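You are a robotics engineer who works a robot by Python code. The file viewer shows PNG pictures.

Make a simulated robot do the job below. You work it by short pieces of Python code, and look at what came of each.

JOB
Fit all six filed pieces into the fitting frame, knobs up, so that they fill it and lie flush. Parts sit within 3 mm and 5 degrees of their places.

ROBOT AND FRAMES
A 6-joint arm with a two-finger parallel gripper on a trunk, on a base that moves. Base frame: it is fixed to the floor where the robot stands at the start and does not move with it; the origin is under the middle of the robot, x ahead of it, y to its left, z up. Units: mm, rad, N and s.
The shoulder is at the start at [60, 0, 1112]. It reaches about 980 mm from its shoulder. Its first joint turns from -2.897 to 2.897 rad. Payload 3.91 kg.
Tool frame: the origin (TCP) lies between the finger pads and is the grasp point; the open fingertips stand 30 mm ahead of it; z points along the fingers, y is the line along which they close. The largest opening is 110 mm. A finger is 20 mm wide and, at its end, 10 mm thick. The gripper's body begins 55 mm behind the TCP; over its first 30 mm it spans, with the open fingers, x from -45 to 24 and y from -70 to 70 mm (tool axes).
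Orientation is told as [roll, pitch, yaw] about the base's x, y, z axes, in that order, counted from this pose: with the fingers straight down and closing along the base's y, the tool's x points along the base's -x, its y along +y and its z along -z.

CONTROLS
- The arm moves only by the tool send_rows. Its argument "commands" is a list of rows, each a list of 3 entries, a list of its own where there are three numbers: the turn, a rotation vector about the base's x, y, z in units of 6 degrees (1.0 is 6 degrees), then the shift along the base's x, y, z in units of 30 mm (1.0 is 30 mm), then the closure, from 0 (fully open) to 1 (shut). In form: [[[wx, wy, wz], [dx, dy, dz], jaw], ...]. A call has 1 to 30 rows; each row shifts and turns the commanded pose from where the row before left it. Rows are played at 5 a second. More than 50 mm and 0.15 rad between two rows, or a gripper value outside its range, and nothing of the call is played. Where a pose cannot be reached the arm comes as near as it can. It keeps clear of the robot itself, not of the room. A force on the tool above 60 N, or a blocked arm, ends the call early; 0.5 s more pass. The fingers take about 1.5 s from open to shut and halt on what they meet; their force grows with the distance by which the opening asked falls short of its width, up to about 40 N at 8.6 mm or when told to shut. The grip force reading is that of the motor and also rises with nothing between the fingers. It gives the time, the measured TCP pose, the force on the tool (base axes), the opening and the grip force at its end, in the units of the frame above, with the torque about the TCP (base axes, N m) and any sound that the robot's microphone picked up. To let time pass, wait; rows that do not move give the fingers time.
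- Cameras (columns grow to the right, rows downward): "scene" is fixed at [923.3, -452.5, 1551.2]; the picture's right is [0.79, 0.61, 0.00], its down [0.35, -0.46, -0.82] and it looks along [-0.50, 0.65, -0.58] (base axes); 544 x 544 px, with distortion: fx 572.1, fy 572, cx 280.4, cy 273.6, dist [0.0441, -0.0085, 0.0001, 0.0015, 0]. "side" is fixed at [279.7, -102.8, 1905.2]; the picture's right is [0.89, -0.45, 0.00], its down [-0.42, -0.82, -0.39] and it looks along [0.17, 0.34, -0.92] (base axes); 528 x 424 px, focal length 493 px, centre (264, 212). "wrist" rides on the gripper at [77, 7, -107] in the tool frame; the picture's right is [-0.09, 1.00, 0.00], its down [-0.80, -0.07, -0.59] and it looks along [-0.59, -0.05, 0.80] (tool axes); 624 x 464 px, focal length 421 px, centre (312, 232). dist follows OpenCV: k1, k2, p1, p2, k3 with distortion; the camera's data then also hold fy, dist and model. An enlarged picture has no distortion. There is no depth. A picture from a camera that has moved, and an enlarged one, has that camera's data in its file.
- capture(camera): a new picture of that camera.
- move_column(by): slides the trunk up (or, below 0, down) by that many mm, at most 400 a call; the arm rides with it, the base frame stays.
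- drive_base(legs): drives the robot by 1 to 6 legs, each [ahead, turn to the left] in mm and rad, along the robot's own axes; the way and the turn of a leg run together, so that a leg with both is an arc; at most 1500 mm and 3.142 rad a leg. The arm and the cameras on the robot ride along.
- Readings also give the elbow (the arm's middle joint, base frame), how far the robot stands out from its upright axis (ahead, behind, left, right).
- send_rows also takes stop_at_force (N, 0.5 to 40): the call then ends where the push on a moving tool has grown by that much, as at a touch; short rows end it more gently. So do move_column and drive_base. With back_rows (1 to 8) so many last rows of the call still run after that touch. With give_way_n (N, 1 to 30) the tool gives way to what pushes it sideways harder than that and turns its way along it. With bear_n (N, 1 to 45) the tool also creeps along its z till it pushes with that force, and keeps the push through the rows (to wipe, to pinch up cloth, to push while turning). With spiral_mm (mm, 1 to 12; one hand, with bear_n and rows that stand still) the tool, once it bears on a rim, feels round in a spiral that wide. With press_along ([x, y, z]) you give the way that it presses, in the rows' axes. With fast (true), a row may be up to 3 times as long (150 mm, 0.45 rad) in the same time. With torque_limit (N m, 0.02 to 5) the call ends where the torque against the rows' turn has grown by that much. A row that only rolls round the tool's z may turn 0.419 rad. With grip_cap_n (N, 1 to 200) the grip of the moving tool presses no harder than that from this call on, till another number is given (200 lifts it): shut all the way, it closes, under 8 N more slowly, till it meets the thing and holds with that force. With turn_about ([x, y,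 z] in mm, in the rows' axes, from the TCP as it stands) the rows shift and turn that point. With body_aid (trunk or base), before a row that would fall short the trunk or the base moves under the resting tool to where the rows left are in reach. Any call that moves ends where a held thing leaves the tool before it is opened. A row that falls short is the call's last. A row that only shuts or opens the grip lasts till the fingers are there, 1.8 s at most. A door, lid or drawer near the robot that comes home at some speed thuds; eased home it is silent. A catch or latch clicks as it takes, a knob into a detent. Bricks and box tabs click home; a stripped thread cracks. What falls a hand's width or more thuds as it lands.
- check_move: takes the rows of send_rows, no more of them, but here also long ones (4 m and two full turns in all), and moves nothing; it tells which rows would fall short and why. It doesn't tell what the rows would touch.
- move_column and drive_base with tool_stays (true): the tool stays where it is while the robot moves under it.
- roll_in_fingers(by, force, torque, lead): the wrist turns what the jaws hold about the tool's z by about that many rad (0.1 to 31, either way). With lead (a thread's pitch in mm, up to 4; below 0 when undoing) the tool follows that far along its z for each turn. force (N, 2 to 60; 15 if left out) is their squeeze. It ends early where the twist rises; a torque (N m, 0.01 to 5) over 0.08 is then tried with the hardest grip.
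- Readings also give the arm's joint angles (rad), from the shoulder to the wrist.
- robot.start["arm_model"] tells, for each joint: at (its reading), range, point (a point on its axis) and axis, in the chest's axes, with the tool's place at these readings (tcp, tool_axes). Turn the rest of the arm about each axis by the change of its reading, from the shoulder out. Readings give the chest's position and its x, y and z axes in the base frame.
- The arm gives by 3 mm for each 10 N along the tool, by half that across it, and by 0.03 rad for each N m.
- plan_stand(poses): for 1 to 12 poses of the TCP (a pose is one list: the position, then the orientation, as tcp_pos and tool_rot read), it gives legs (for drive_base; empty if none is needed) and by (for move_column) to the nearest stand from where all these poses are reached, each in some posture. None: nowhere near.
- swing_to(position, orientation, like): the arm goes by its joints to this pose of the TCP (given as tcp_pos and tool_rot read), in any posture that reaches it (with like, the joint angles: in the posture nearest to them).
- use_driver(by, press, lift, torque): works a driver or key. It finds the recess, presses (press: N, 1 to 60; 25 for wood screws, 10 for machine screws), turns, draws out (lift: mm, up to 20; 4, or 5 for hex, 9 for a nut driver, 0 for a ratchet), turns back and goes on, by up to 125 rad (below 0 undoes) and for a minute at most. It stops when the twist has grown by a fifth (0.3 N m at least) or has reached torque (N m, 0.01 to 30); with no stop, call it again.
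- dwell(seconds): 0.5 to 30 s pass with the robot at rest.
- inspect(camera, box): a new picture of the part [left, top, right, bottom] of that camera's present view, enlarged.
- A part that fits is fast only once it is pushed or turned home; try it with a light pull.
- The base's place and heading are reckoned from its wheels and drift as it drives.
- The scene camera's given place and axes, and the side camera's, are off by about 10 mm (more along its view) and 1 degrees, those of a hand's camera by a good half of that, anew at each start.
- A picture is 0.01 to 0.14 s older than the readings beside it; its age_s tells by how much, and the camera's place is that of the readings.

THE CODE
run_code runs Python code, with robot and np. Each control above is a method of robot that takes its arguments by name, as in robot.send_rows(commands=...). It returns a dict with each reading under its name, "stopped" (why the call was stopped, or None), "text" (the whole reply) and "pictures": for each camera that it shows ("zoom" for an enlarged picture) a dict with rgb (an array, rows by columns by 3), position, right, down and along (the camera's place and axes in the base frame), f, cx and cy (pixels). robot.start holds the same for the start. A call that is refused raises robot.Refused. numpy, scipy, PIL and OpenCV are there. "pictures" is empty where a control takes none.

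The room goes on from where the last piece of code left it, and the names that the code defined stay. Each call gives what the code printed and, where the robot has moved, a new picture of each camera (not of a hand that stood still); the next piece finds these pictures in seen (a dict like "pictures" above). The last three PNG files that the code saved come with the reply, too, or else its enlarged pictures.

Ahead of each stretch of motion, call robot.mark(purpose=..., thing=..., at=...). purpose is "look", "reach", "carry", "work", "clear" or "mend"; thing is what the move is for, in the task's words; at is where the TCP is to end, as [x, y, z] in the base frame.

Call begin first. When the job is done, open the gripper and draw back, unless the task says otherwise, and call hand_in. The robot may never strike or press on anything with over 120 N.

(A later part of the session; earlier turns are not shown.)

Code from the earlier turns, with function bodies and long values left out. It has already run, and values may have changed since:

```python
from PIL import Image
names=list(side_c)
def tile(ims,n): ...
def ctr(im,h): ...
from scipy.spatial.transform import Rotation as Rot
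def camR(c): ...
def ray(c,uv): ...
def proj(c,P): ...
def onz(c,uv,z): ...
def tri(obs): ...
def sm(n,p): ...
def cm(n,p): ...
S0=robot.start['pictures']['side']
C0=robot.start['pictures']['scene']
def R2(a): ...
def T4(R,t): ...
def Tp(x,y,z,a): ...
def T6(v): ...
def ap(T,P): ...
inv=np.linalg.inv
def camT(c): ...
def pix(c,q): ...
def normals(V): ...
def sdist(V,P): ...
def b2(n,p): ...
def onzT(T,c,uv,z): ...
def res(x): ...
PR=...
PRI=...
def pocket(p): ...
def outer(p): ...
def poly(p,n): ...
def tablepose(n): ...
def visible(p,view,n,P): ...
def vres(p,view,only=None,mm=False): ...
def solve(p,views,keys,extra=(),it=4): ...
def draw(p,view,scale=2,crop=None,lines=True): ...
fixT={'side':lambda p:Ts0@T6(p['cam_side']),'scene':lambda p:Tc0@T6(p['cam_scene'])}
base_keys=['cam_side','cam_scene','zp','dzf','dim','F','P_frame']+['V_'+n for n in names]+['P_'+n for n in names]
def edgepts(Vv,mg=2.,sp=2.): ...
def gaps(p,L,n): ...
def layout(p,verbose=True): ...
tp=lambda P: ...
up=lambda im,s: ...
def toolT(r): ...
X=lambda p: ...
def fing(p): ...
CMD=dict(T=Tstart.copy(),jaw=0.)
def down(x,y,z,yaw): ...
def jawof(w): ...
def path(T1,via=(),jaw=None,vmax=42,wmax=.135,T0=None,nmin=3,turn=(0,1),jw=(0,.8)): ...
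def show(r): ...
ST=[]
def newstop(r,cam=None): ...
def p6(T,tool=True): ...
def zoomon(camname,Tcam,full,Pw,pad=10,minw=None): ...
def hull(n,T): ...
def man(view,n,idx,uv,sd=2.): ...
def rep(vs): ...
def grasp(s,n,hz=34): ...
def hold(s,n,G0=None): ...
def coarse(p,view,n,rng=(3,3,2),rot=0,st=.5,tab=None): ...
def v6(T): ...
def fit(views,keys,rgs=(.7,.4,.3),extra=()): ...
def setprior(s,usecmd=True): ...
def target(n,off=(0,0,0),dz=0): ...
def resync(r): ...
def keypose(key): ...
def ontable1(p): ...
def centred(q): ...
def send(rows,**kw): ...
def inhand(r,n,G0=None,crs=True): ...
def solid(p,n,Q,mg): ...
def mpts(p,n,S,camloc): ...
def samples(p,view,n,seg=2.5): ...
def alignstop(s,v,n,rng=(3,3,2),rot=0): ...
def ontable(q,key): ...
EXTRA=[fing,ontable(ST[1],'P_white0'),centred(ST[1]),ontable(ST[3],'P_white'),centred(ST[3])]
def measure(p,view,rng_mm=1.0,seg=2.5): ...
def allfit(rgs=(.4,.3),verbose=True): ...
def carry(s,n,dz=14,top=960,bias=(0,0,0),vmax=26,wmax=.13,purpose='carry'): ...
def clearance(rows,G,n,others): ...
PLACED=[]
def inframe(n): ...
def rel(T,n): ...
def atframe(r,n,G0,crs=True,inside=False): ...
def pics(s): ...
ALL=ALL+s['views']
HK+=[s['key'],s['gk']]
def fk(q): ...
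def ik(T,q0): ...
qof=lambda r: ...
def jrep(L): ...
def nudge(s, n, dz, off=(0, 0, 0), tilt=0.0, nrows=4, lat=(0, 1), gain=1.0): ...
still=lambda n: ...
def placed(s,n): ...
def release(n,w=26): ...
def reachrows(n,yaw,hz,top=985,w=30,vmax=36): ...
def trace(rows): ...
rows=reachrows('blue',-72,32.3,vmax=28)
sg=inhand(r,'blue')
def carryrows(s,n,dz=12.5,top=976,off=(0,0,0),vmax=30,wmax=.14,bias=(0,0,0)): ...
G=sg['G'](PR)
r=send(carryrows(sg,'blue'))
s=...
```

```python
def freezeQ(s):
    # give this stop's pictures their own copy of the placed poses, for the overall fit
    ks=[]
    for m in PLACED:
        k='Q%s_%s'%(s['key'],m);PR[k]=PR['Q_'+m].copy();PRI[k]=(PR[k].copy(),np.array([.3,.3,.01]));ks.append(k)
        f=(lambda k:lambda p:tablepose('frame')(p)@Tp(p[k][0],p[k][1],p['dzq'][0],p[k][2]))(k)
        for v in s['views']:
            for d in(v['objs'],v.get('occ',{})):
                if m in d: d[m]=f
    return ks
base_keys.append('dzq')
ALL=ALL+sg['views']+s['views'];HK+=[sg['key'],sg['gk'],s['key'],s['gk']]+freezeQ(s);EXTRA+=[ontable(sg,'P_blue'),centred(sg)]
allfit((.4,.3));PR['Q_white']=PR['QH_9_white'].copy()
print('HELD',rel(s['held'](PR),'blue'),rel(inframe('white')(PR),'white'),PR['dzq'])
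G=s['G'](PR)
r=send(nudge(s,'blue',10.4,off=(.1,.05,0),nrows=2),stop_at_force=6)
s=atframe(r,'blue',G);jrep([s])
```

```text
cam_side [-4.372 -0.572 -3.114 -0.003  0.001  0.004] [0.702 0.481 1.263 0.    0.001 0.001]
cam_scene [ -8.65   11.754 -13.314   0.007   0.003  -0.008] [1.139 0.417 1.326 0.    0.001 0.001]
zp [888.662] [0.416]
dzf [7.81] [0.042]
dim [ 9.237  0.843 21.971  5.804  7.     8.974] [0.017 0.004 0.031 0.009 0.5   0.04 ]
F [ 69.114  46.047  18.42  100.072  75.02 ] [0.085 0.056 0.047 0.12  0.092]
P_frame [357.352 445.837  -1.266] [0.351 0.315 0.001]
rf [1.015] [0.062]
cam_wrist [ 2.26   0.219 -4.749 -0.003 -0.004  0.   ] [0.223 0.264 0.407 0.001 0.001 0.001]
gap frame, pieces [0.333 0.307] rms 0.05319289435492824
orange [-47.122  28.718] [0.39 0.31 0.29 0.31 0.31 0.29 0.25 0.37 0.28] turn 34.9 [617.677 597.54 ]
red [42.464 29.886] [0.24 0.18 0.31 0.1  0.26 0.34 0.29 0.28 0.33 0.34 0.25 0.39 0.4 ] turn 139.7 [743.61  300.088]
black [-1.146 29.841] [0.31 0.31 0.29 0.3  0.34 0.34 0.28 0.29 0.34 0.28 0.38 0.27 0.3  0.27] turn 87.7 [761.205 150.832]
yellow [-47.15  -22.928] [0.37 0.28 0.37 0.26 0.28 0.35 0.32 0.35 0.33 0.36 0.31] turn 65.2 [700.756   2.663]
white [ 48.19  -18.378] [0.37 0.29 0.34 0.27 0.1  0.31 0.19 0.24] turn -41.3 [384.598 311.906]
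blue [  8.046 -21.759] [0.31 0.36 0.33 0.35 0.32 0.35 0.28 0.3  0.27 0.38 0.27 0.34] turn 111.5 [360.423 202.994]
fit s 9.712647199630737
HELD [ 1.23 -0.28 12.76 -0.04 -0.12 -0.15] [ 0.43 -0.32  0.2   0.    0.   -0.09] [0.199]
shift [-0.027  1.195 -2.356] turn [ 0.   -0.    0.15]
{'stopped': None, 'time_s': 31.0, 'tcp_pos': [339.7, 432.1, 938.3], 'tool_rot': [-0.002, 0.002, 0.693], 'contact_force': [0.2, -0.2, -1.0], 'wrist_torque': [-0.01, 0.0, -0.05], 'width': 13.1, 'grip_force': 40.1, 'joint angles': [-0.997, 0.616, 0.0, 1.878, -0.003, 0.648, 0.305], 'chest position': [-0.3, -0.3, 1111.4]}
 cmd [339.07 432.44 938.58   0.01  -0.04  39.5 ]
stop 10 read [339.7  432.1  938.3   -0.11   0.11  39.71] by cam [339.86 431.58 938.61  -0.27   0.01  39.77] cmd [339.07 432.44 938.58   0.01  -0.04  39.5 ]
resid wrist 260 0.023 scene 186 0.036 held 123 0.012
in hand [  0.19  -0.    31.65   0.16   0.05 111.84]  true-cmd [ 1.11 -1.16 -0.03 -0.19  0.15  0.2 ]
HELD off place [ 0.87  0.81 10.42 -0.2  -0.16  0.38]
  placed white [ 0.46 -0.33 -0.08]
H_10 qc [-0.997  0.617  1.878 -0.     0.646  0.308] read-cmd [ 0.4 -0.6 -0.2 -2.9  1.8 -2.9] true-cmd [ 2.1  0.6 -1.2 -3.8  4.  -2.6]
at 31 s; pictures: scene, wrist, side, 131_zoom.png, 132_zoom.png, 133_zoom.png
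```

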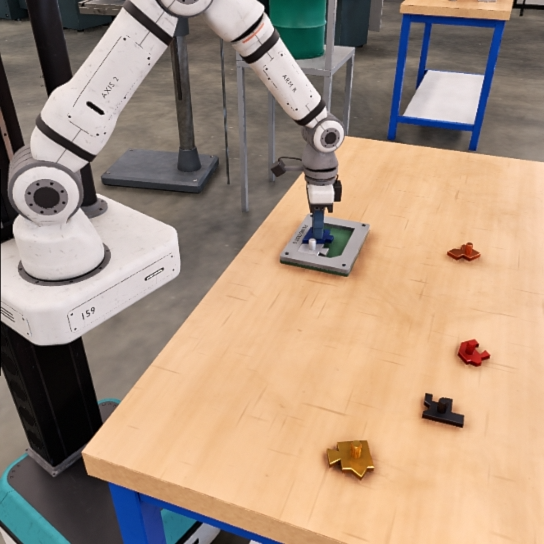

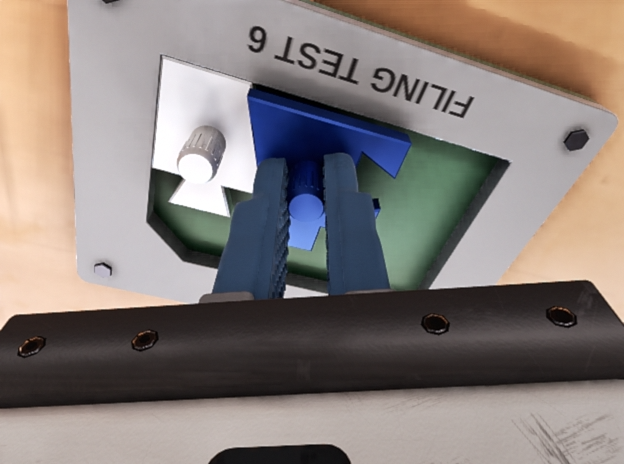

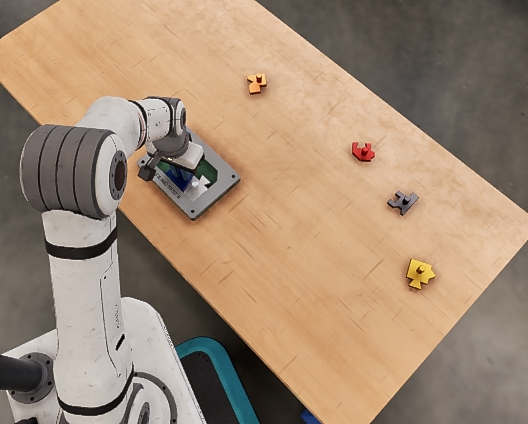

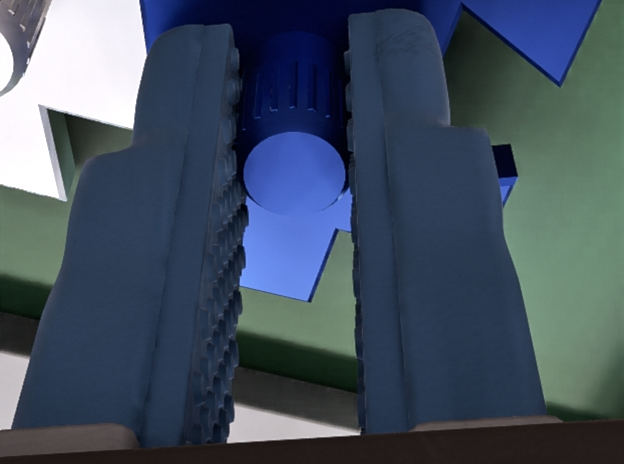

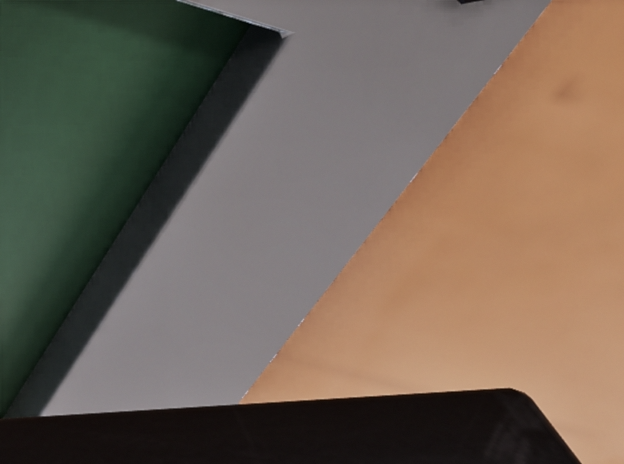

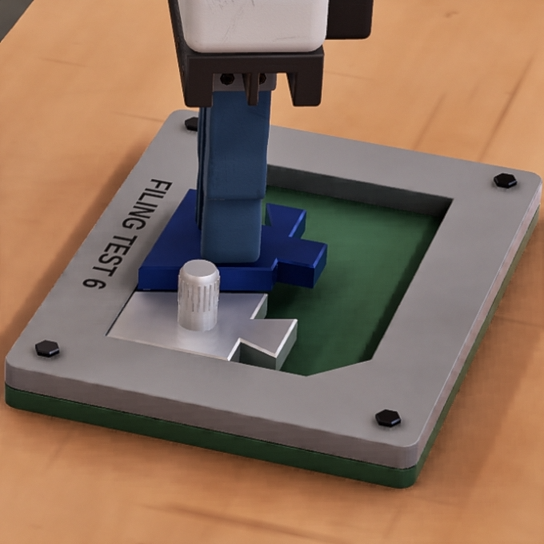

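```python
def nudge2(s,n,zs,off=(0,0,0),lat=(1,),gain=1.,rg=1.):
    Hh=s['held'](PR);Tg=target(n,(off[0],off[1],np.radians(off[2])),0);Tt=s['tool'](PR)
    rv=Rot.from_matrix(Tg[:3,:3]@Hh[:3,:3].T).as_rotvec()*[0,0,rg]
    pb=ap(Hh,[0,0,-7])[0];d=(ap(Tg,[0,0,-7])[0]-pb)*gain;z=np.diff(np.r_[rel(Hh,n)[2],zs]);e=np.r_[lat,np.zeros(len(zs))]
    print('shift',d[:2],z,'turn',np.degrees(rv[2]))
    return [[(rv*e[i]/np.radians(6)).tolist(),[d[0]*e[i]/30,d[1]*e[i]/30,z[i]/30],CMD['jaw']] for i in range(len(zs))]
r=send(nudge2(s,'blue',[10.1,9.3,8,6,4,2.5],off=(-.4,.35,0),rg=.5),stop_at_force=7)
s=atframe(r,'blue',G,inside=True);jrep([s]);pics(s)
```

```text
shift [-0.802  1.1  ] [-0.32 -0.8  -1.3  -2.   -2.   -1.5 ] turn -0.18822435679288876
{'stopped': None, 'time_s': 32.6, 'tcp_pos': [338.7, 433.5, 929.6], 'tool_rot': [-0.002, 0.001, 0.693], 'contact_force': [-0.4, -0.3, -2.3], 'wrist_torque': [0.0, 0.0, -0.01], 'width': 13.1, 'grip_force': 40.1, 'joint angles': [-1.0, 0.634, 0.0, 1.878, -0.003, 0.632, 0.311], 'chest position': [-0.4, -0.3, 1111.4]}
 cmd [338.27 433.53 930.66   0.01  -0.04  39.31]
stop 11 read [338.7  433.5  929.6   -0.11   0.06  39.71] by cam [338.22 434.14 928.8   -0.27   0.03  39.67] cmd [338.27 433.53 930.66   0.01  -0.04  39.31]
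resid wrist 249 0.028 scene 158 0.027 held 103 0.024
in hand [  0.21  -0.05  31.62   0.07  -0.02 111.83]  true-cmd [ 0.75 -0.61 -0.76 -0.15  0.06  0.37]
HELD off place [-1.03  0.24  1.81 -0.03 -0.16  0.37]
  placed white [ 0.45 -0.35 -0.12]
H_11 qc [-1.     0.632  1.878 -0.     0.631  0.314] read-cmd [-0.1  1.9  0.  -2.9  1.  -2.6] true-cmd [ 1.   1.8 -0.7 -3.7  0.6 -4.6]
at 33 s; pictures: scene, wrist, side, a.png
```

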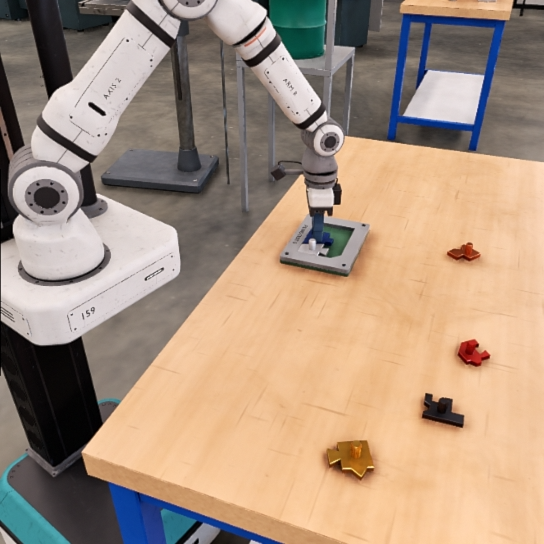

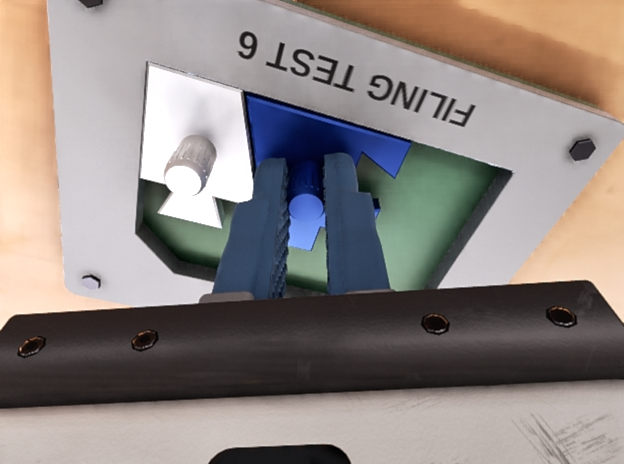

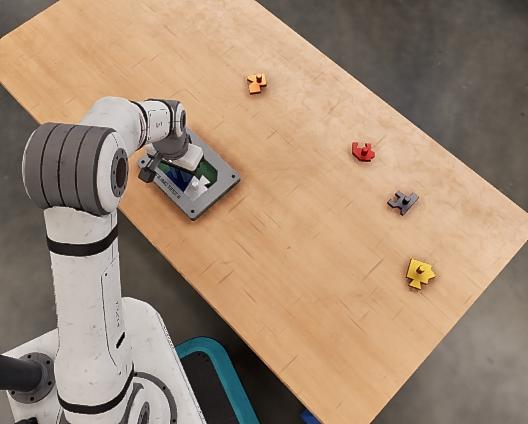

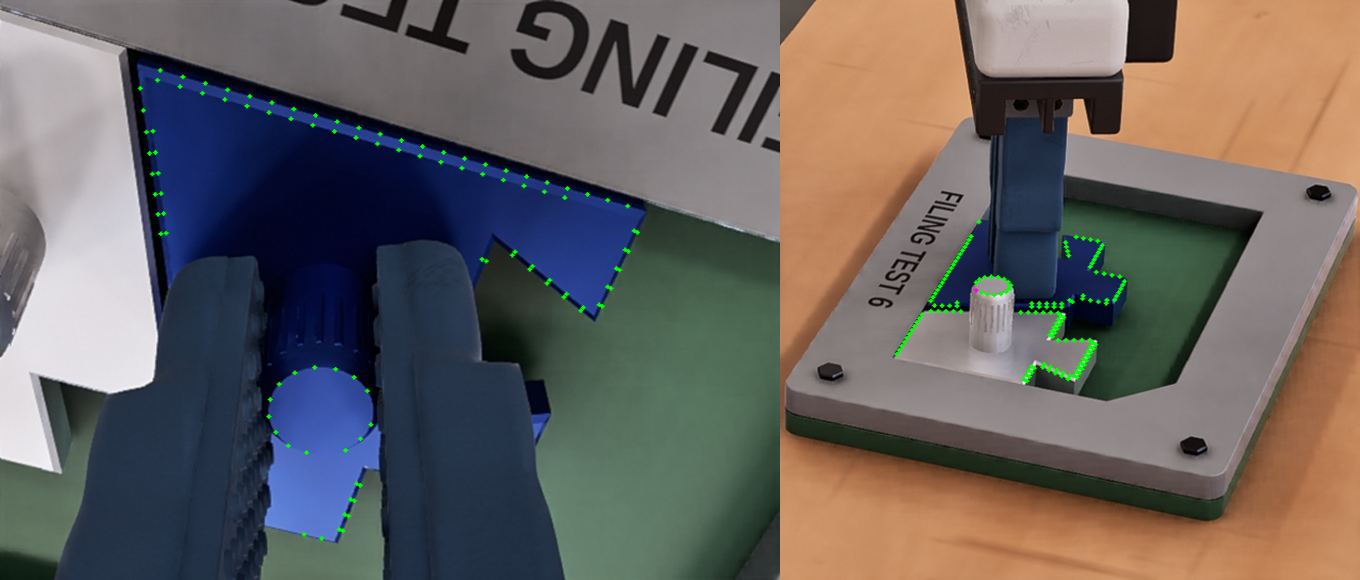

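```python
r=send(nudge2(s,'blue',[1.5,1.0,0.2,-.5],off=(.15,-.1,0),rg=.8)+still(2),stop_at_force=12)
s=atframe(r,'blue',G,inside=True);jrep([s]);pics(s)
```

```text
shift [ 0.028 -1.213] [-0.31 -0.5  -0.8  -0.7 ] turn -0.2966033039706811
{'stopped': None, 'time_s': 34.0, 'tcp_pos': [338.9, 432.0, 928.6], 'tool_rot': [-0.001, 0.0, 0.683], 'contact_force': [0.1, 1.3, -0.3], 'mean force': [0.16, -0.12, -0.69], 'wrist_torque': [0.01, -0.02, 0.04], 'width': 13.1, 'grip_force': 40.2, 'joint angles': [-0.998, 0.634, 0.0, 1.883, -0.003, 0.625, 0.318], 'chest position': [-0.5, -0.5, 1111.5]}
 cmd [338.3  432.32 928.35   0.01  -0.04  39.01]
stop 12 read [338.9  432.   928.6   -0.06   0.    39.13] by cam [337.64 432.04 928.11  -0.22   0.01  39.32] cmd [338.3  432.32 928.35   0.01  -0.04  39.01]
resid wrist 242 0.028 scene 148 0.051 held 92 0.066
in hand [  0.67  -0.17  30.36  -0.86  -0.34 111.84]  true-cmd [ 0.46 -1.06  0.   -0.1   0.03  0.19]
HELD off place [ 0.72 -0.89  1.52  0.91 -0.42 -0.14]
  placed white [ 0.46 -0.36 -0.12]
H_12 qc [-0.999  0.635  1.882 -0.     0.625  0.318] read-cmd [ 0.6 -0.7  1.2 -2.9  0.5  0.5] true-cmd [ 1.3 -0.7  1.5 -2.6  0.2 -2.3]
at 34 s; pictures: scene, wrist, side, a.png
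```

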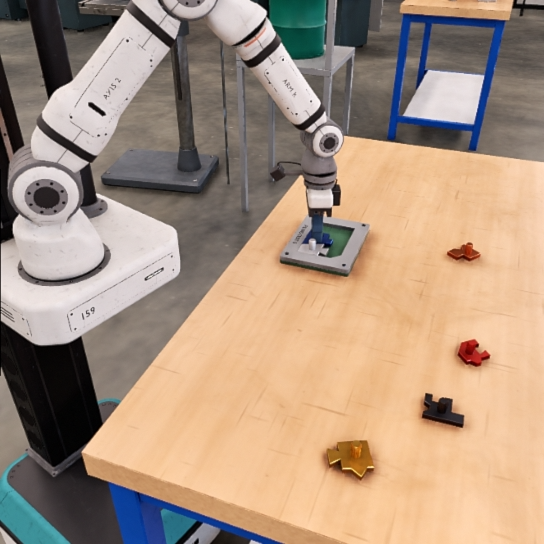

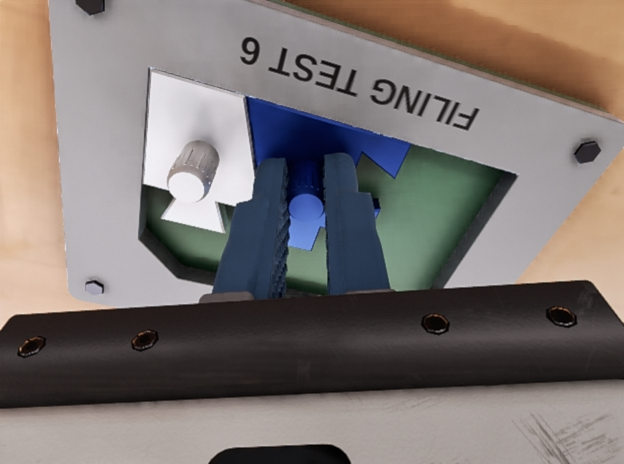

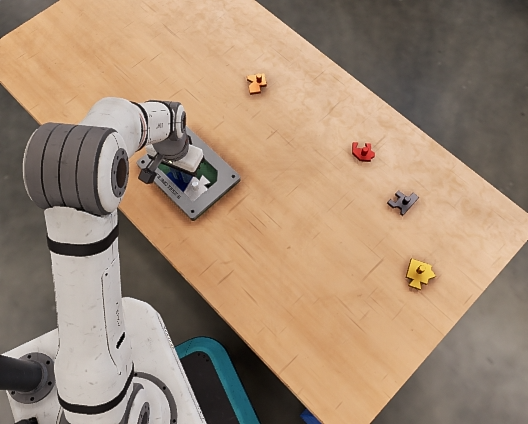

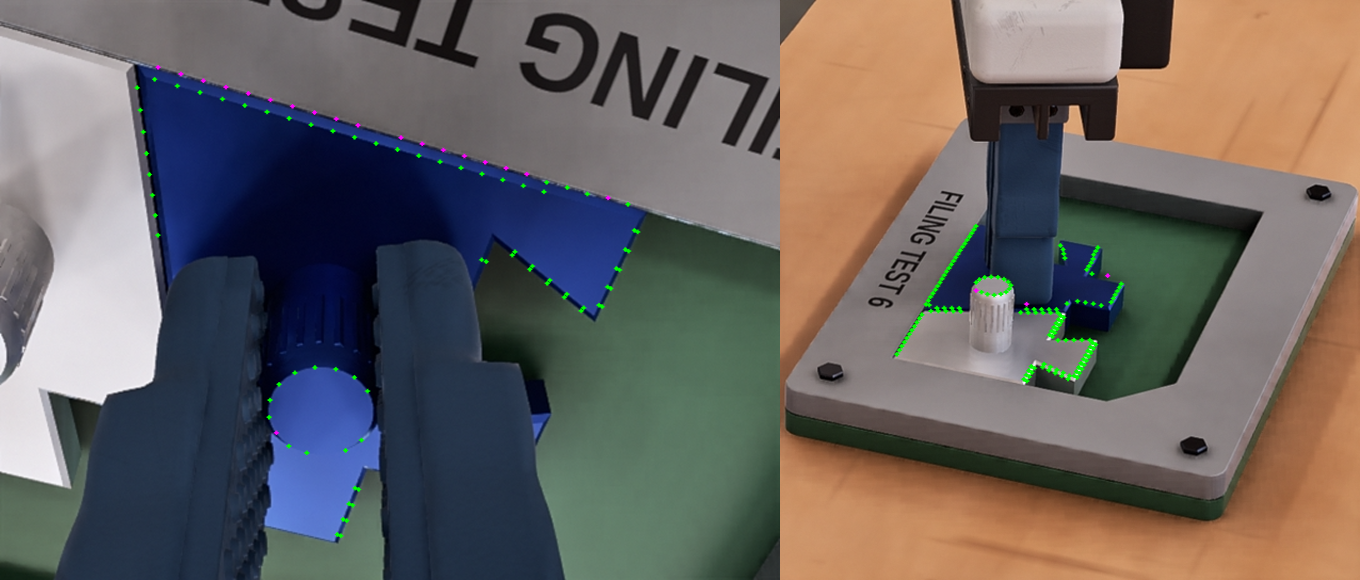

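```python
def refit(s,G0=None,sdv=(.03,.0005)):
    n=s['n']
    if G0 is not None: PR[s['gk']]=np.zeros(6);PR[s['gk']]=v6(inv(s['G'](PR))@G0)
    PRI[s['gk']]=(PR[s['gk']].copy(),np.r_[[sdv[0]]*3,[sdv[1]]*3])
    fit(s['views'],[s['key']]+['Q_'+m for m in PLACED],(.5,.3))
    fit(s['views'],[s['key'],s['gk']]+['Q_'+m for m in PLACED],(.25,))
    rep([s['hv'],s['vs']]);print('in hand',p6(s['G'](PR)),'HELD',rel(s['held'](PR),n))
    for m in PLACED: print('  placed',m,rel(inframe(m)(PR),m)[[0,1,5]])
refit(s,ST[11]['G'](PR));pics(s)
```

```text
heldH_12 blue 93 0.039 0.108
  scene blue 55 0.028 0.102
  scene white 90 0.034 0.07
in hand [  0.22  -0.03  31.62   0.07  -0.03 111.83] HELD [ 0.43 -0.49  0.26 -0.04 -0.11 -0.12]
  placed white [ 0.47 -0.34 -0.11]
at 34 s; pictures: a.png
```

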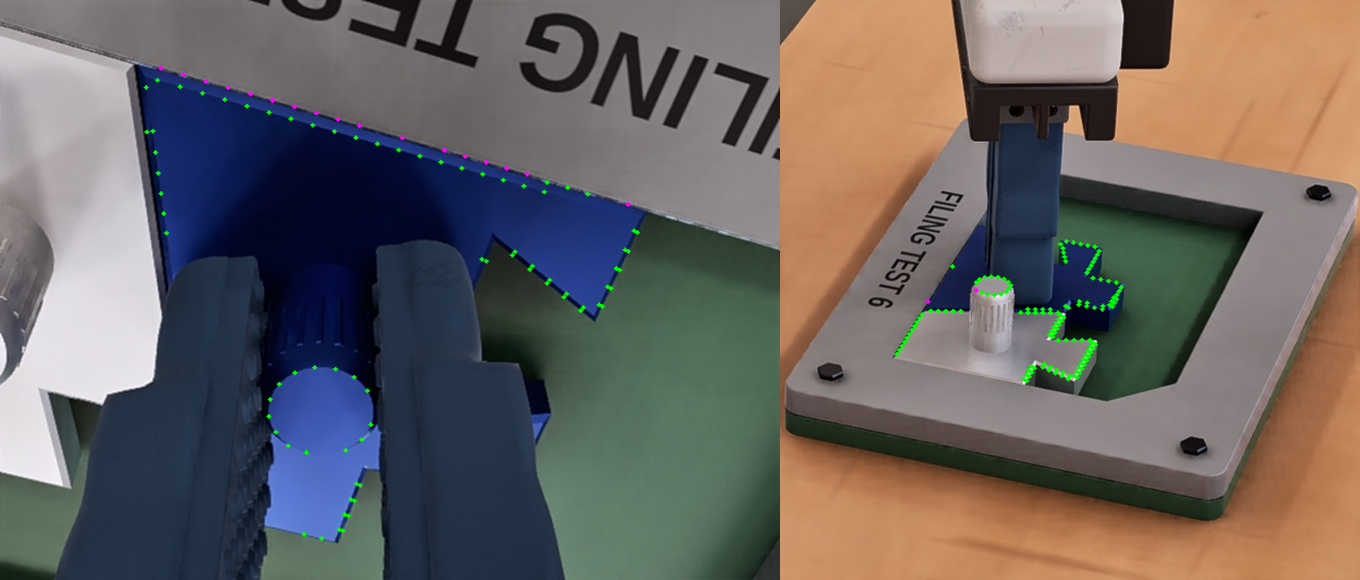

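```python
placed(s,'blue');r=release('blue')
rows=reachrows('yellow',-15,75,top=992,w=36,vmax=44);print(trace(rows).round(0).tolist())
r=send(rows)
def hover(r,n):
    global ALL
    s=newstop(r);setprior(s)
    c=zoomon('wrist',s['cam'](PR),s['full'],hull(n,tablepose(n)(PR)),pad=10)
    v=dict(c=c,T=s['cam'],objs={n:tablepose(n)},occ={('g',s['w']):s['tool']},name='hov'+n);s['views']=[v]
    print(alignstop(s,v,n,(2.5,2.5,2)));fit([v],[s['key']])
    ALL=ALL+[v];HK.append(s['key']);allfit((.5,.3),False);rep([v])
    print('true-cmd',p6(s['tool'](PR))-p6(s['cmd']),'piece in tool',p6(inv(s['tool'](PR))@tablepose(n)(PR)))
    Image.fromarray(draw(PR,v,1.3,lines=False)).save('a.png');return s
def lookframe():
    vs=[]
    for cn,full in(('side',S0),('scene',C0)):
        c=zoomon(cn,fixT[cn](PR),full,hull('frame',tablepose('frame')(PR)),pad=6)
        vs.append(dict(c=c,T=fixT[cn],objs={m:inframe(m) for m in PLACED},occ={'frame':tablepose('frame')},nobottom=tuple(PLACED),name=cn))
    Image.fromarray(np.hstack([up(vs[0]['c']['rgb'],1.5),up(vs[1]['c']['rgb'][60:484],1.5)])).save('b.png');return vs
s=hover(r,'yellow');vs=lookframe()
```

```text
{'stopped': None, 'time_s': 34.8, 'tcp_pos': [339.0, 432.1, 928.4], 'tool_rot': [-0.001, 0.0, 0.683], 'contact_force': [-0.3, 0.4, -0.2], 'mean force': [-0.1, -0.42, -0.18], 'wrist_torque': [0.01, -0.03, -0.01], 'width': 26.2, 'grip_force': 0.1, 'joint angles': [-0.998, 0.635, 0.0, 1.883, -0.003, 0.625, 0.316], 'chest position': [-0.5, -0.5, 1111.4]}
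 cmd [338.3  432.32 928.35   0.01  -0.04  39.01]
25 every row is in reach
[[338.0, 432.0, 930.0], [338.0, 432.0, 937.0], [338.0, 432.0, 947.0], [338.0, 432.0, 962.0], [340.0, 430.0, 981.0], [353.0, 415.0, 991.0], [371.0, 394.0, 992.0], [391.0, 370.0, 992.0], [414.0, 342.0, 992.0], [440.0, 311.0, 992.0], [468.0, 279.0, 992.0], [495.0, 247.0, 992.0], [522.0, 214.0, 992.0], [550.0, 182.0, 992.0], [577.0, 149.0, 992.0], [603.0, 119.0, 992.0], [626.0, 91.0, 992.0], [647.0, 67.0, 992.0], [665.0, 46.0, 992.0], [680.0, 28.0, 992.0], [692.0, 13.0, 990.0], [700.0, 4.0, 982.0], [701.0, 3.0, 972.0], [701.0, 3.0, 966.0], [701.0, 3.0, 964.0]]
{'stopped': None, 'time_s': 40.2, 'tcp_pos': [700.4, 1.6, 962.9], 'tool_rot': [0.001, 0.004, -0.259], 'contact_force': [-0.4, -0.1, -0.4], 'wrist_torque': [-0.06, -0.02, -0.05], 'width': 35.3, 'grip_force': 0.1, 'joint angles': [-0.003, 0.826, 0.0, 1.375, 0.002, 0.944, 0.264], 'chest position': [-0.3, -0.6, 1111.5]}
 cmd [700.76   2.66 963.66   0.     0.   -15.  ]
stop 13 read [700.4    1.6  962.9    0.06   0.23 -14.84] by cam [701.11   3.03 962.    -0.06   0.16 -14.88] cmd [700.76   2.66 963.66   0.     0.   -15.  ]
[-1.   0.5  1.   0. ]
gap frame, pieces [0.336 0.304] rms 0.0512255975926192
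orange [-47.141  28.733] [0.4  0.31 0.29 0.31 0.31 0.29 0.24 0.37 0.28] turn 34.9 [617.413 598.156]
red [42.491 29.89 ] [0.24 0.18 0.31 0.11 0.26 0.33 0.29 0.28 0.33 0.33 0.25 0.38 0.39] turn 139.7 [743.895 300.704]
black [-1.134 29.862] [0.31 0.31 0.29 0.31 0.33 0.33 0.28 0.29 0.33 0.28 0.38 0.26 0.3  0.28] turn 87.7 [761.711 151.358]
yellow [-47.166 -22.934] [0.36 0.28 0.37 0.24 0.28 0.33 0.33 0.35 0.31 0.35 0.33] turn 65.2 [701.437   2.986]
white [ 48.221 -18.389] [0.37 0.29 0.33 0.26 0.11 0.31 0.19 0.24] turn -41.3 [384.588 311.967]
blue [  8.057 -21.783] [0.3  0.35 0.31 0.35 0.33 0.33 0.29 0.3  0.26 0.38 0.28 0.33] turn 111.5 [360.561 202.948]
fit s 10.910297155380249
  hovyellow yellow 168 0.021 0.041
true-cmd [-0.65 -0.72 -1.15 -0.09  0.27  0.07] piece in tool [ -1.36   1.47  73.75  -0.18   0.22 122.68]
at 40 s; pictures: scene, wrist, side, a.png, b.png
```

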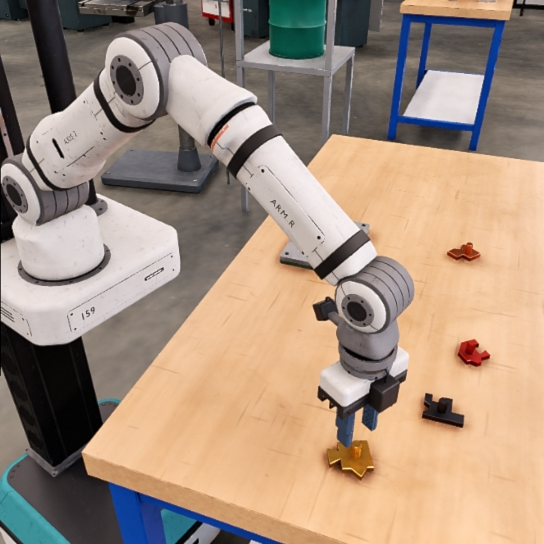

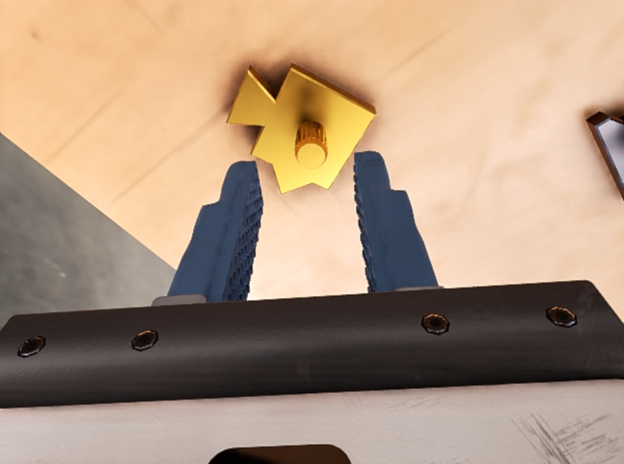

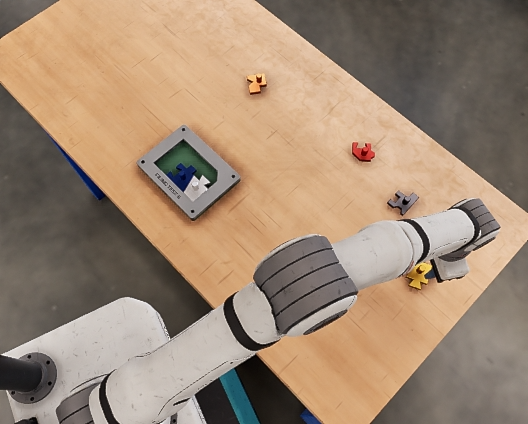

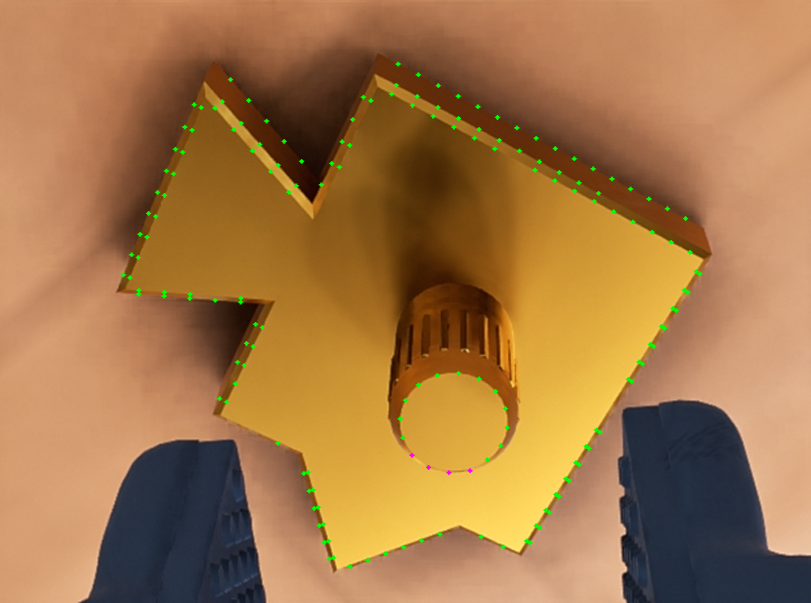

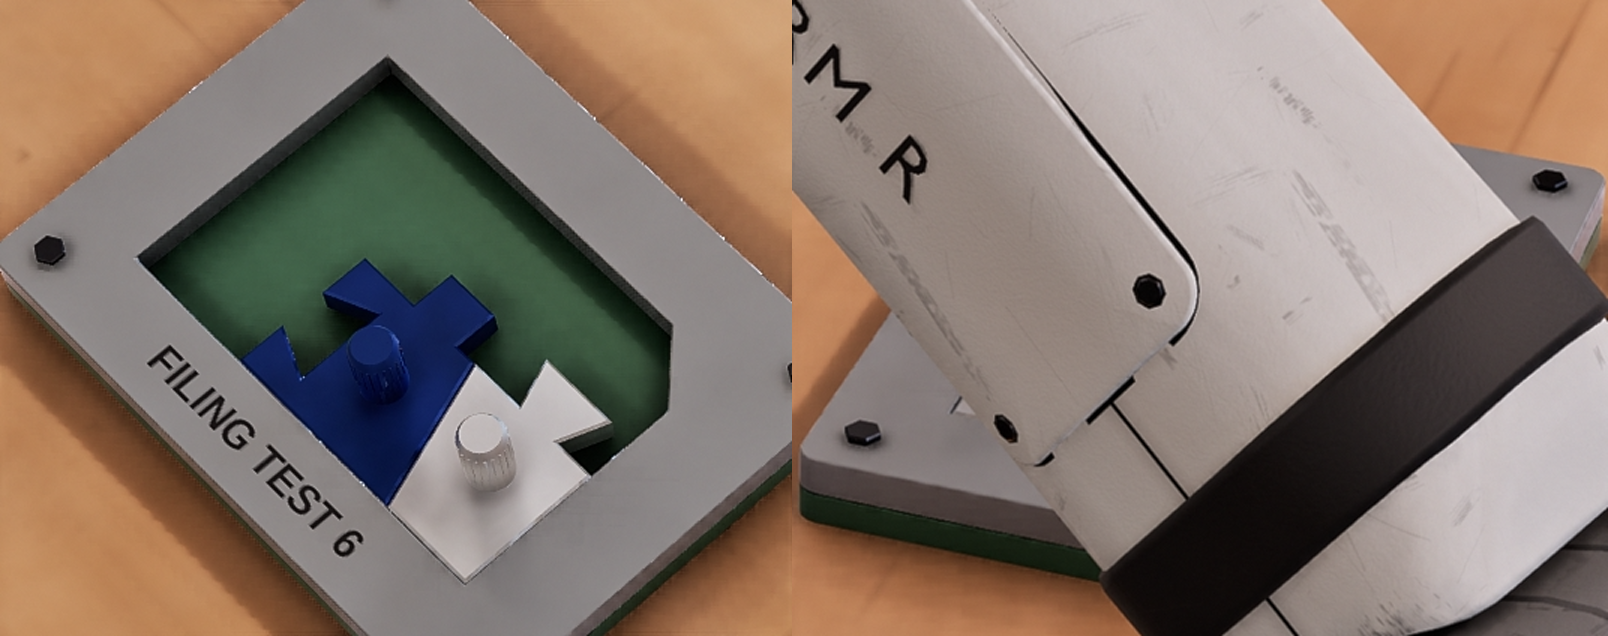

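```python
def grasp(s,n,hz=32.4):
    Tt=s['tool'](PR);k=PR['P_'+n];goal=np.r_[k[:2],PR['zp'][0]+hz]
    T1=CMD['T'].copy();T1[:3,3]=goal-.5*(Tt[:3,3]-CMD['T'][:3,3])
    rows=path(T1,vmax=15,jaw=jawof(28))
    rows+=[[[0,0,0],[0,0,0],rows[-1][2]],[[0,0,0],[0,0,0],1.0]]
    return send(rows)
_hold=hold
TIGHT=[False]
def hold(s,n,G0=None):
    v=_hold(s,n,G0)
    if TIGHT[0] and G0 is not None: PRI[s['gk']]=(np.zeros(6),np.r_[[.02]*3,[.0005]*3])
    return v
r=grasp(s,'yellow');sg=inhand(r,'yellow');G=sg['G'](PR)
assert 12<r['width']<14.5 and abs(G[0,3])<2.5
r=send(carryrows(sg,'yellow',off=(.25,-.2,0),vmax=42))
TIGHT[0]=True
if not r['stopped']:
    s=atframe(r,'yellow',G);jrep([s]);pics(s)
```

```text
{'stopped': None, 'time_s': 42.1, 'tcp_pos': [701.6, 1.8, 921.0], 'tool_rot': [0.001, 0.006, -0.26], 'contact_force': [0.1, 0.2, 1.4], 'mean force': [-0.05, 0.44, -0.35], 'wrist_torque': [0.01, -0.04, -0.01], 'width': 13.1, 'grip_force': 39.6, 'joint angles': [-0.003, 0.888, 0.0, 1.379, 0.002, 0.88, 0.264], 'chest position': [-0.3, -0.6, 1111.4]}
 cmd [701.76   3.35 921.73   0.     0.   -15.  ]
stop 14 read [701.6    1.8  921.     0.06   0.34 -14.9 ] by cam [701.22   2.67 921.34  -0.13   0.28 -14.95] cmd [701.76   3.35 921.73   0.     0.   -15.  ]
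in hand [ -0.09   0.01  32.39  -0.26   0.26 122.65]
  heldH_14 yellow 120 0.02 0.037
29 [101.0, 101.0, 101.0, 101.2, 98.4, 95.5, 89.9, 86.3, 87.3, 97.0, 109.3, 127.2, 133.8, 97.3, 63.4, 37.5, 34.0, 21.0, 14.6, 14.6, 14.8, 14.8, 12.3, 8.9, 9.9, 7.2, 5.3, 3.5, 2.3]
every row is in reach
{'stopped': None, 'time_s': 48.2, 'tcp_pos': [319.9, 483.3, 940.2], 'tool_rot': [-0.001, 0.011, 0.874], 'contact_force': [-0.1, -0.6, -3.2], 'wrist_torque': [0.02, 0.0, 0.05], 'width': 13.1, 'grip_force': 39.7, 'joint angles': [-1.077, 0.677, 0.0, 1.749, 0.002, 0.726, 0.201], 'chest position': [-0.5, -0.5, 1111.4]}
 cmd [320.95 483.8  941.45  -0.09   0.36  50.22]
stop 15 read [319.9  483.3  940.2   -0.06   0.63  50.08] by cam [320.34 483.93 940.8   -0.12   0.68  50.08] cmd [320.95 483.8  941.45  -0.09   0.36  50.22]
resid wrist 329 0.024 scene 239 0.053 held 112 0.025
in hand [ -0.09  -0.    32.38  -0.25   0.26 122.67]  true-cmd [-0.63 -0.77 -1.11  0.    0.21 -0.11]
HELD off place [ 0.88 -1.13 11.39 -0.18 -0.12 -0.13]
  placed white [ 0.42 -0.28 -0.14]
  placed blue [ 0.34 -0.35 -0.12]
H_15 qc [-1.076  0.676  1.747 -0.     0.725  0.199] read-cmd [-1.2  1.2  1.9  2.3  0.8  1.7] true-cmd [-0.1  1.5  1.1  1.1  1.1  1.2]
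at 48 s; pictures: scene, wrist, side, a.png
```

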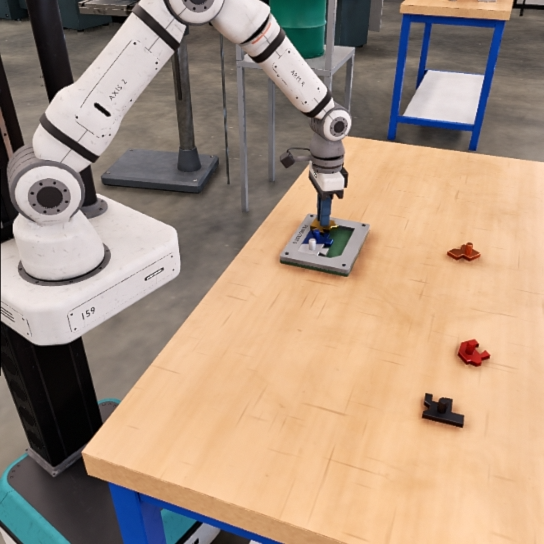

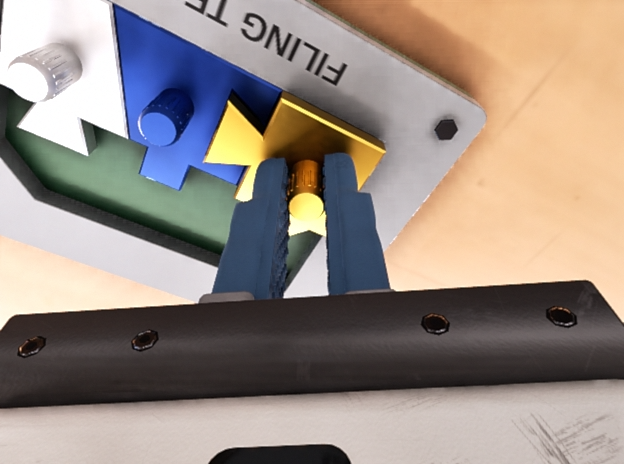

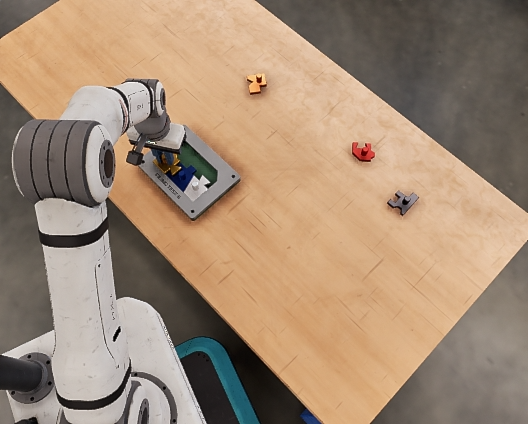

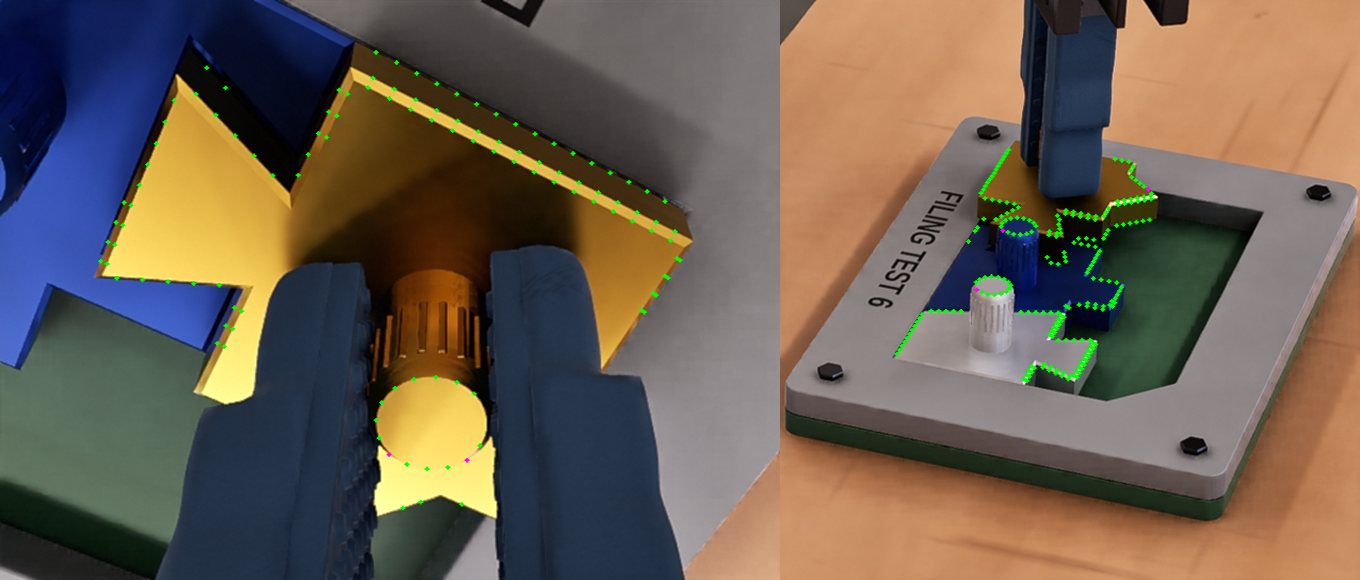

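```python
r=send(nudge2(s,'yellow',[10.9,10.2,9.4,8.4,7,5,3,1.3,0,-.8],off=(.3,-.22,-.1),gain=.75,rg=0),stop_at_force=8)
s=atframe(r,'yellow',G,inside=True);jrep([s]);pics(s)
```

```text
shift [0.532 0.636] [-0.49 -0.7  -0.8  -1.   -1.4  -2.   -2.   -1.7  -1.3  -0.8 ] turn 0.0
{'stopped': None, 'time_s': 50.5, 'tcp_pos': [321.2, 484.7, 928.9], 'tool_rot': [0.001, 0.011, 0.874], 'contact_force': [-0.2, -0.7, 0.7], 'wrist_torque': [0.02, -0.03, 0.0], 'width': 13.1, 'grip_force': 40.0, 'joint angles': [-1.075, 0.698, 0.0, 1.747, 0.002, 0.707, 0.201], 'chest position': [-0.5, -0.5, 1111.5]}
 cmd [321.48 484.43 929.26  -0.09   0.36  50.22]
stop 16 read [321.2  484.7  928.9    0.06   0.63  50.08] by cam [322.12 482.65 929.46  -0.2    0.58  50.13] cmd [321.48 484.43 929.26  -0.09   0.36  50.22]
resid wrist 340 0.028 scene 238 0.044 held 95 0.028
in hand [ -0.08   0.    32.4   -0.23   0.27 122.67]  true-cmd [-0.34 -0.9   0.1   0.    0.11 -0.01]
HELD off place [ 0.61 -0.16  0.41 -0.12 -0.06 -0.04]
  placed white [ 0.41 -0.27 -0.08]
  placed blue [ 0.34 -0.12 -0.09]
H_16 qc [-1.075  0.698  1.746 -0.     0.704  0.199] read-cmd [ 0.5 -0.2  0.6  2.3  3.5  2. ] true-cmd [ 0.3 -1.1  2.   0.4  1.2 -0.4]
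at 51 s; pictures: scene, wrist, side, a.png
```

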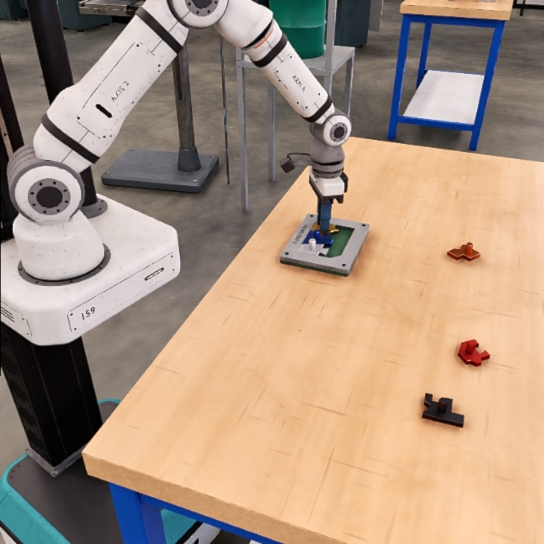

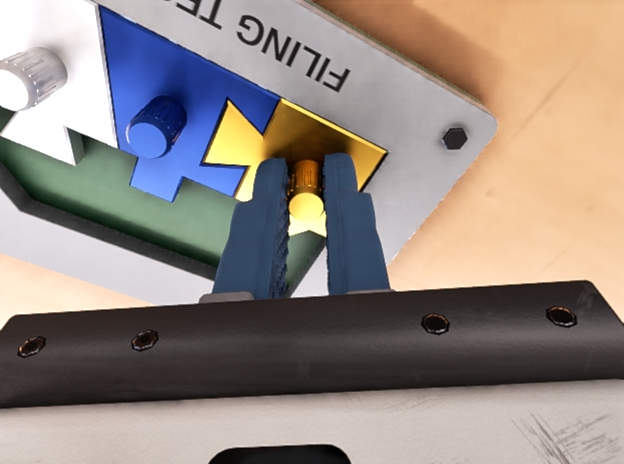

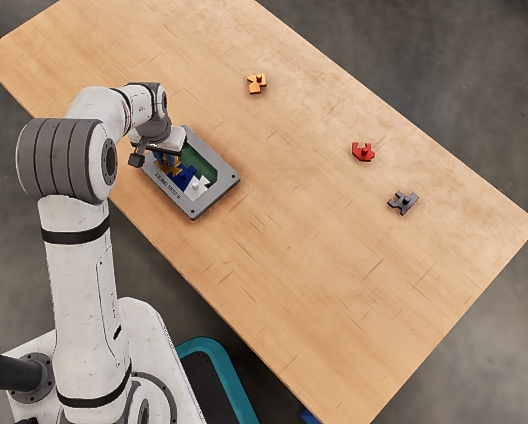

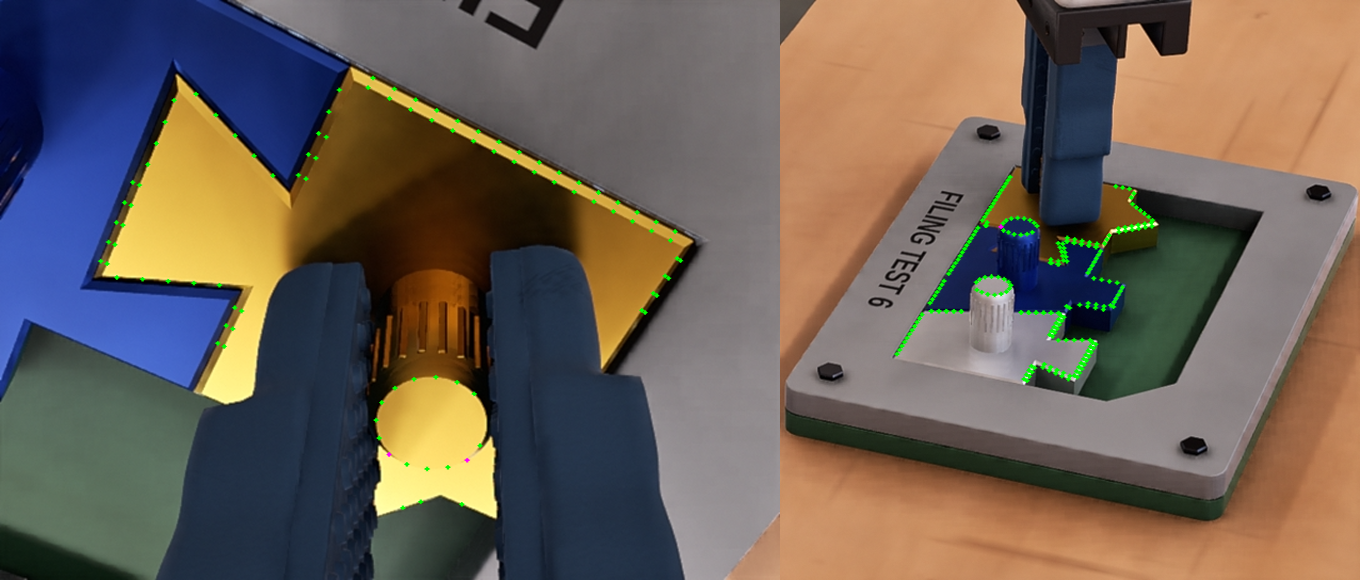

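```python
ALL=ALL+sg['views']+ST[15]['views'];HK+=[sg['key'],sg['gk'],ST[15]['key']]
PR['Q_blue'][1]-=.23;HK+=freezeQ(ST[15]);PR['Q_blue'][1]+=.23
def tieG(a,b): # the piece sits the same in the hand at both stops
    PRI[b['gk']]=(np.zeros(6),np.r_[[5]*3,[.1]*3]);HK.append(b['gk']);return lambda p:v6(inv(a['G'](p))@b['G'](p))/np.r_[[.02]*3,[.0005]*3]
EXTRA+=[ontable(sg,'P_yellow'),centred(sg),tieG(sg,ST[15])]
placed(s,'yellow');r=release('yellow')
rows=reachrows('red',-45,75,top=992,w=36,vmax=44);print(trace(rows).round(0).tolist())
r=send(rows)
s=hover(r,'red');vs=lookframe()
```

```text
{'stopped': None, 'time_s': 51.3, 'tcp_pos': [321.2, 483.8, 927.4], 'tool_rot': [-0.001, 0.009, 0.874], 'contact_force': [0.0, 0.3, 0.1], 'mean force': [-0.51, -0.41, 0.35], 'wrist_torque': [-0.01, -0.02, 0.0], 'width': 26.1, 'grip_force': 0.0, 'joint angles': [-1.077, 0.7, 0.0, 1.747, 0.002, 0.703, 0.201], 'chest position': [-0.5, -0.5, 1111.4]}
 cmd [321.48 484.43 929.26  -0.09   0.36  50.22]
22 every row is in reach
[[321.0, 484.0, 932.0], [321.0, 484.0, 938.0], [321.0, 484.0, 950.0], [321.0, 484.0, 966.0], [327.0, 482.0, 985.0], [349.0, 473.0, 992.0], [376.0, 461.0, 992.0], [408.0, 447.0, 992.0], [444.0, 431.0, 992.0], [481.0, 415.0, 992.0], [518.0, 399.0, 992.0], [555.0, 383.0, 992.0], [592.0, 367.0, 992.0], [627.0, 351.0, 992.0], [659.0, 338.0, 992.0], [686.0, 326.0, 992.0], [710.0, 316.0, 992.0], [728.0, 307.0, 991.0], [741.0, 302.0, 984.0], [744.0, 301.0, 973.0], [744.0, 301.0, 966.0], [744.0, 301.0, 964.0]]
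{'stopped': None, 'time_s': 56.3, 'tcp_pos': [745.1, 301.5, 963.5], 'tool_rot': [-0.002, 0.002, -0.781], 'contact_force': [0.3, 0.3, 1.3], 'wrist_torque': [0.02, 0.04, 0.0], 'width': 37.3, 'grip_force': 0.0, 'joint angles': [-0.414, 1.166, 0.0, 0.684, 0.003, 1.293, 1.192], 'chest position': [-0.4, -0.6, 1111.5]}
 cmd [743.89 300.7  963.75   0.     0.   -45.  ]
stop 17 read [745.1  301.5  963.5   -0.11   0.11 -44.75] by cam [747.07 302.39 963.08  -0.08   0.32 -44.7 ] cmd [743.89 300.7  963.75   0.     0.   -45.  ]
[ 0. -1.  0.  0.]
gap frame, pieces [0.304 0.321] rms 0.03085803097700029
orange [-47.215  28.737] [0.35 0.3  0.29 0.32 0.32 0.32 0.24 0.39 0.31] turn 34.9 [617.56  598.522]
red [42.547 29.892] [0.28 0.3  0.32 0.3  0.3  0.34 0.37 0.26 0.37 0.34 0.26 0.32 0.33] turn 139.7 [744.18  300.934]
black [-1.147 29.884] [0.32 0.32 0.29 0.29 0.34 0.37 0.26 0.37 0.34 0.31 0.38 0.32 0.29 0.31] turn 87.7 [762.037 151.478]
yellow [-47.196 -22.975] [0.3  0.31 0.39 0.24 0.31 0.33 0.33 0.35 0.29 0.35 0.31] turn 65.2 [701.719   2.979]
white [ 48.28  -18.421] [0.32 0.26 0.33 0.3  0.3  0.32 0.3  0.28] turn -41.3 [384.617 312.122]
blue [  8.056 -21.831] [0.29 0.35 0.29 0.35 0.32 0.33 0.32 0.29 0.32 0.38 0.31 0.33] turn 111.5 [360.562 203.046]
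fit s 20.027257442474365
  hovred red 134 0.018 0.027
true-cmd [ 1.12  0.07  0.06 -0.19  0.25  0.3 ] piece in tool [  0.38  -0.22  75.11   0.13   0.28 167.43]
at 56 s; pictures: scene, wrist, side, a.png, b.png
```

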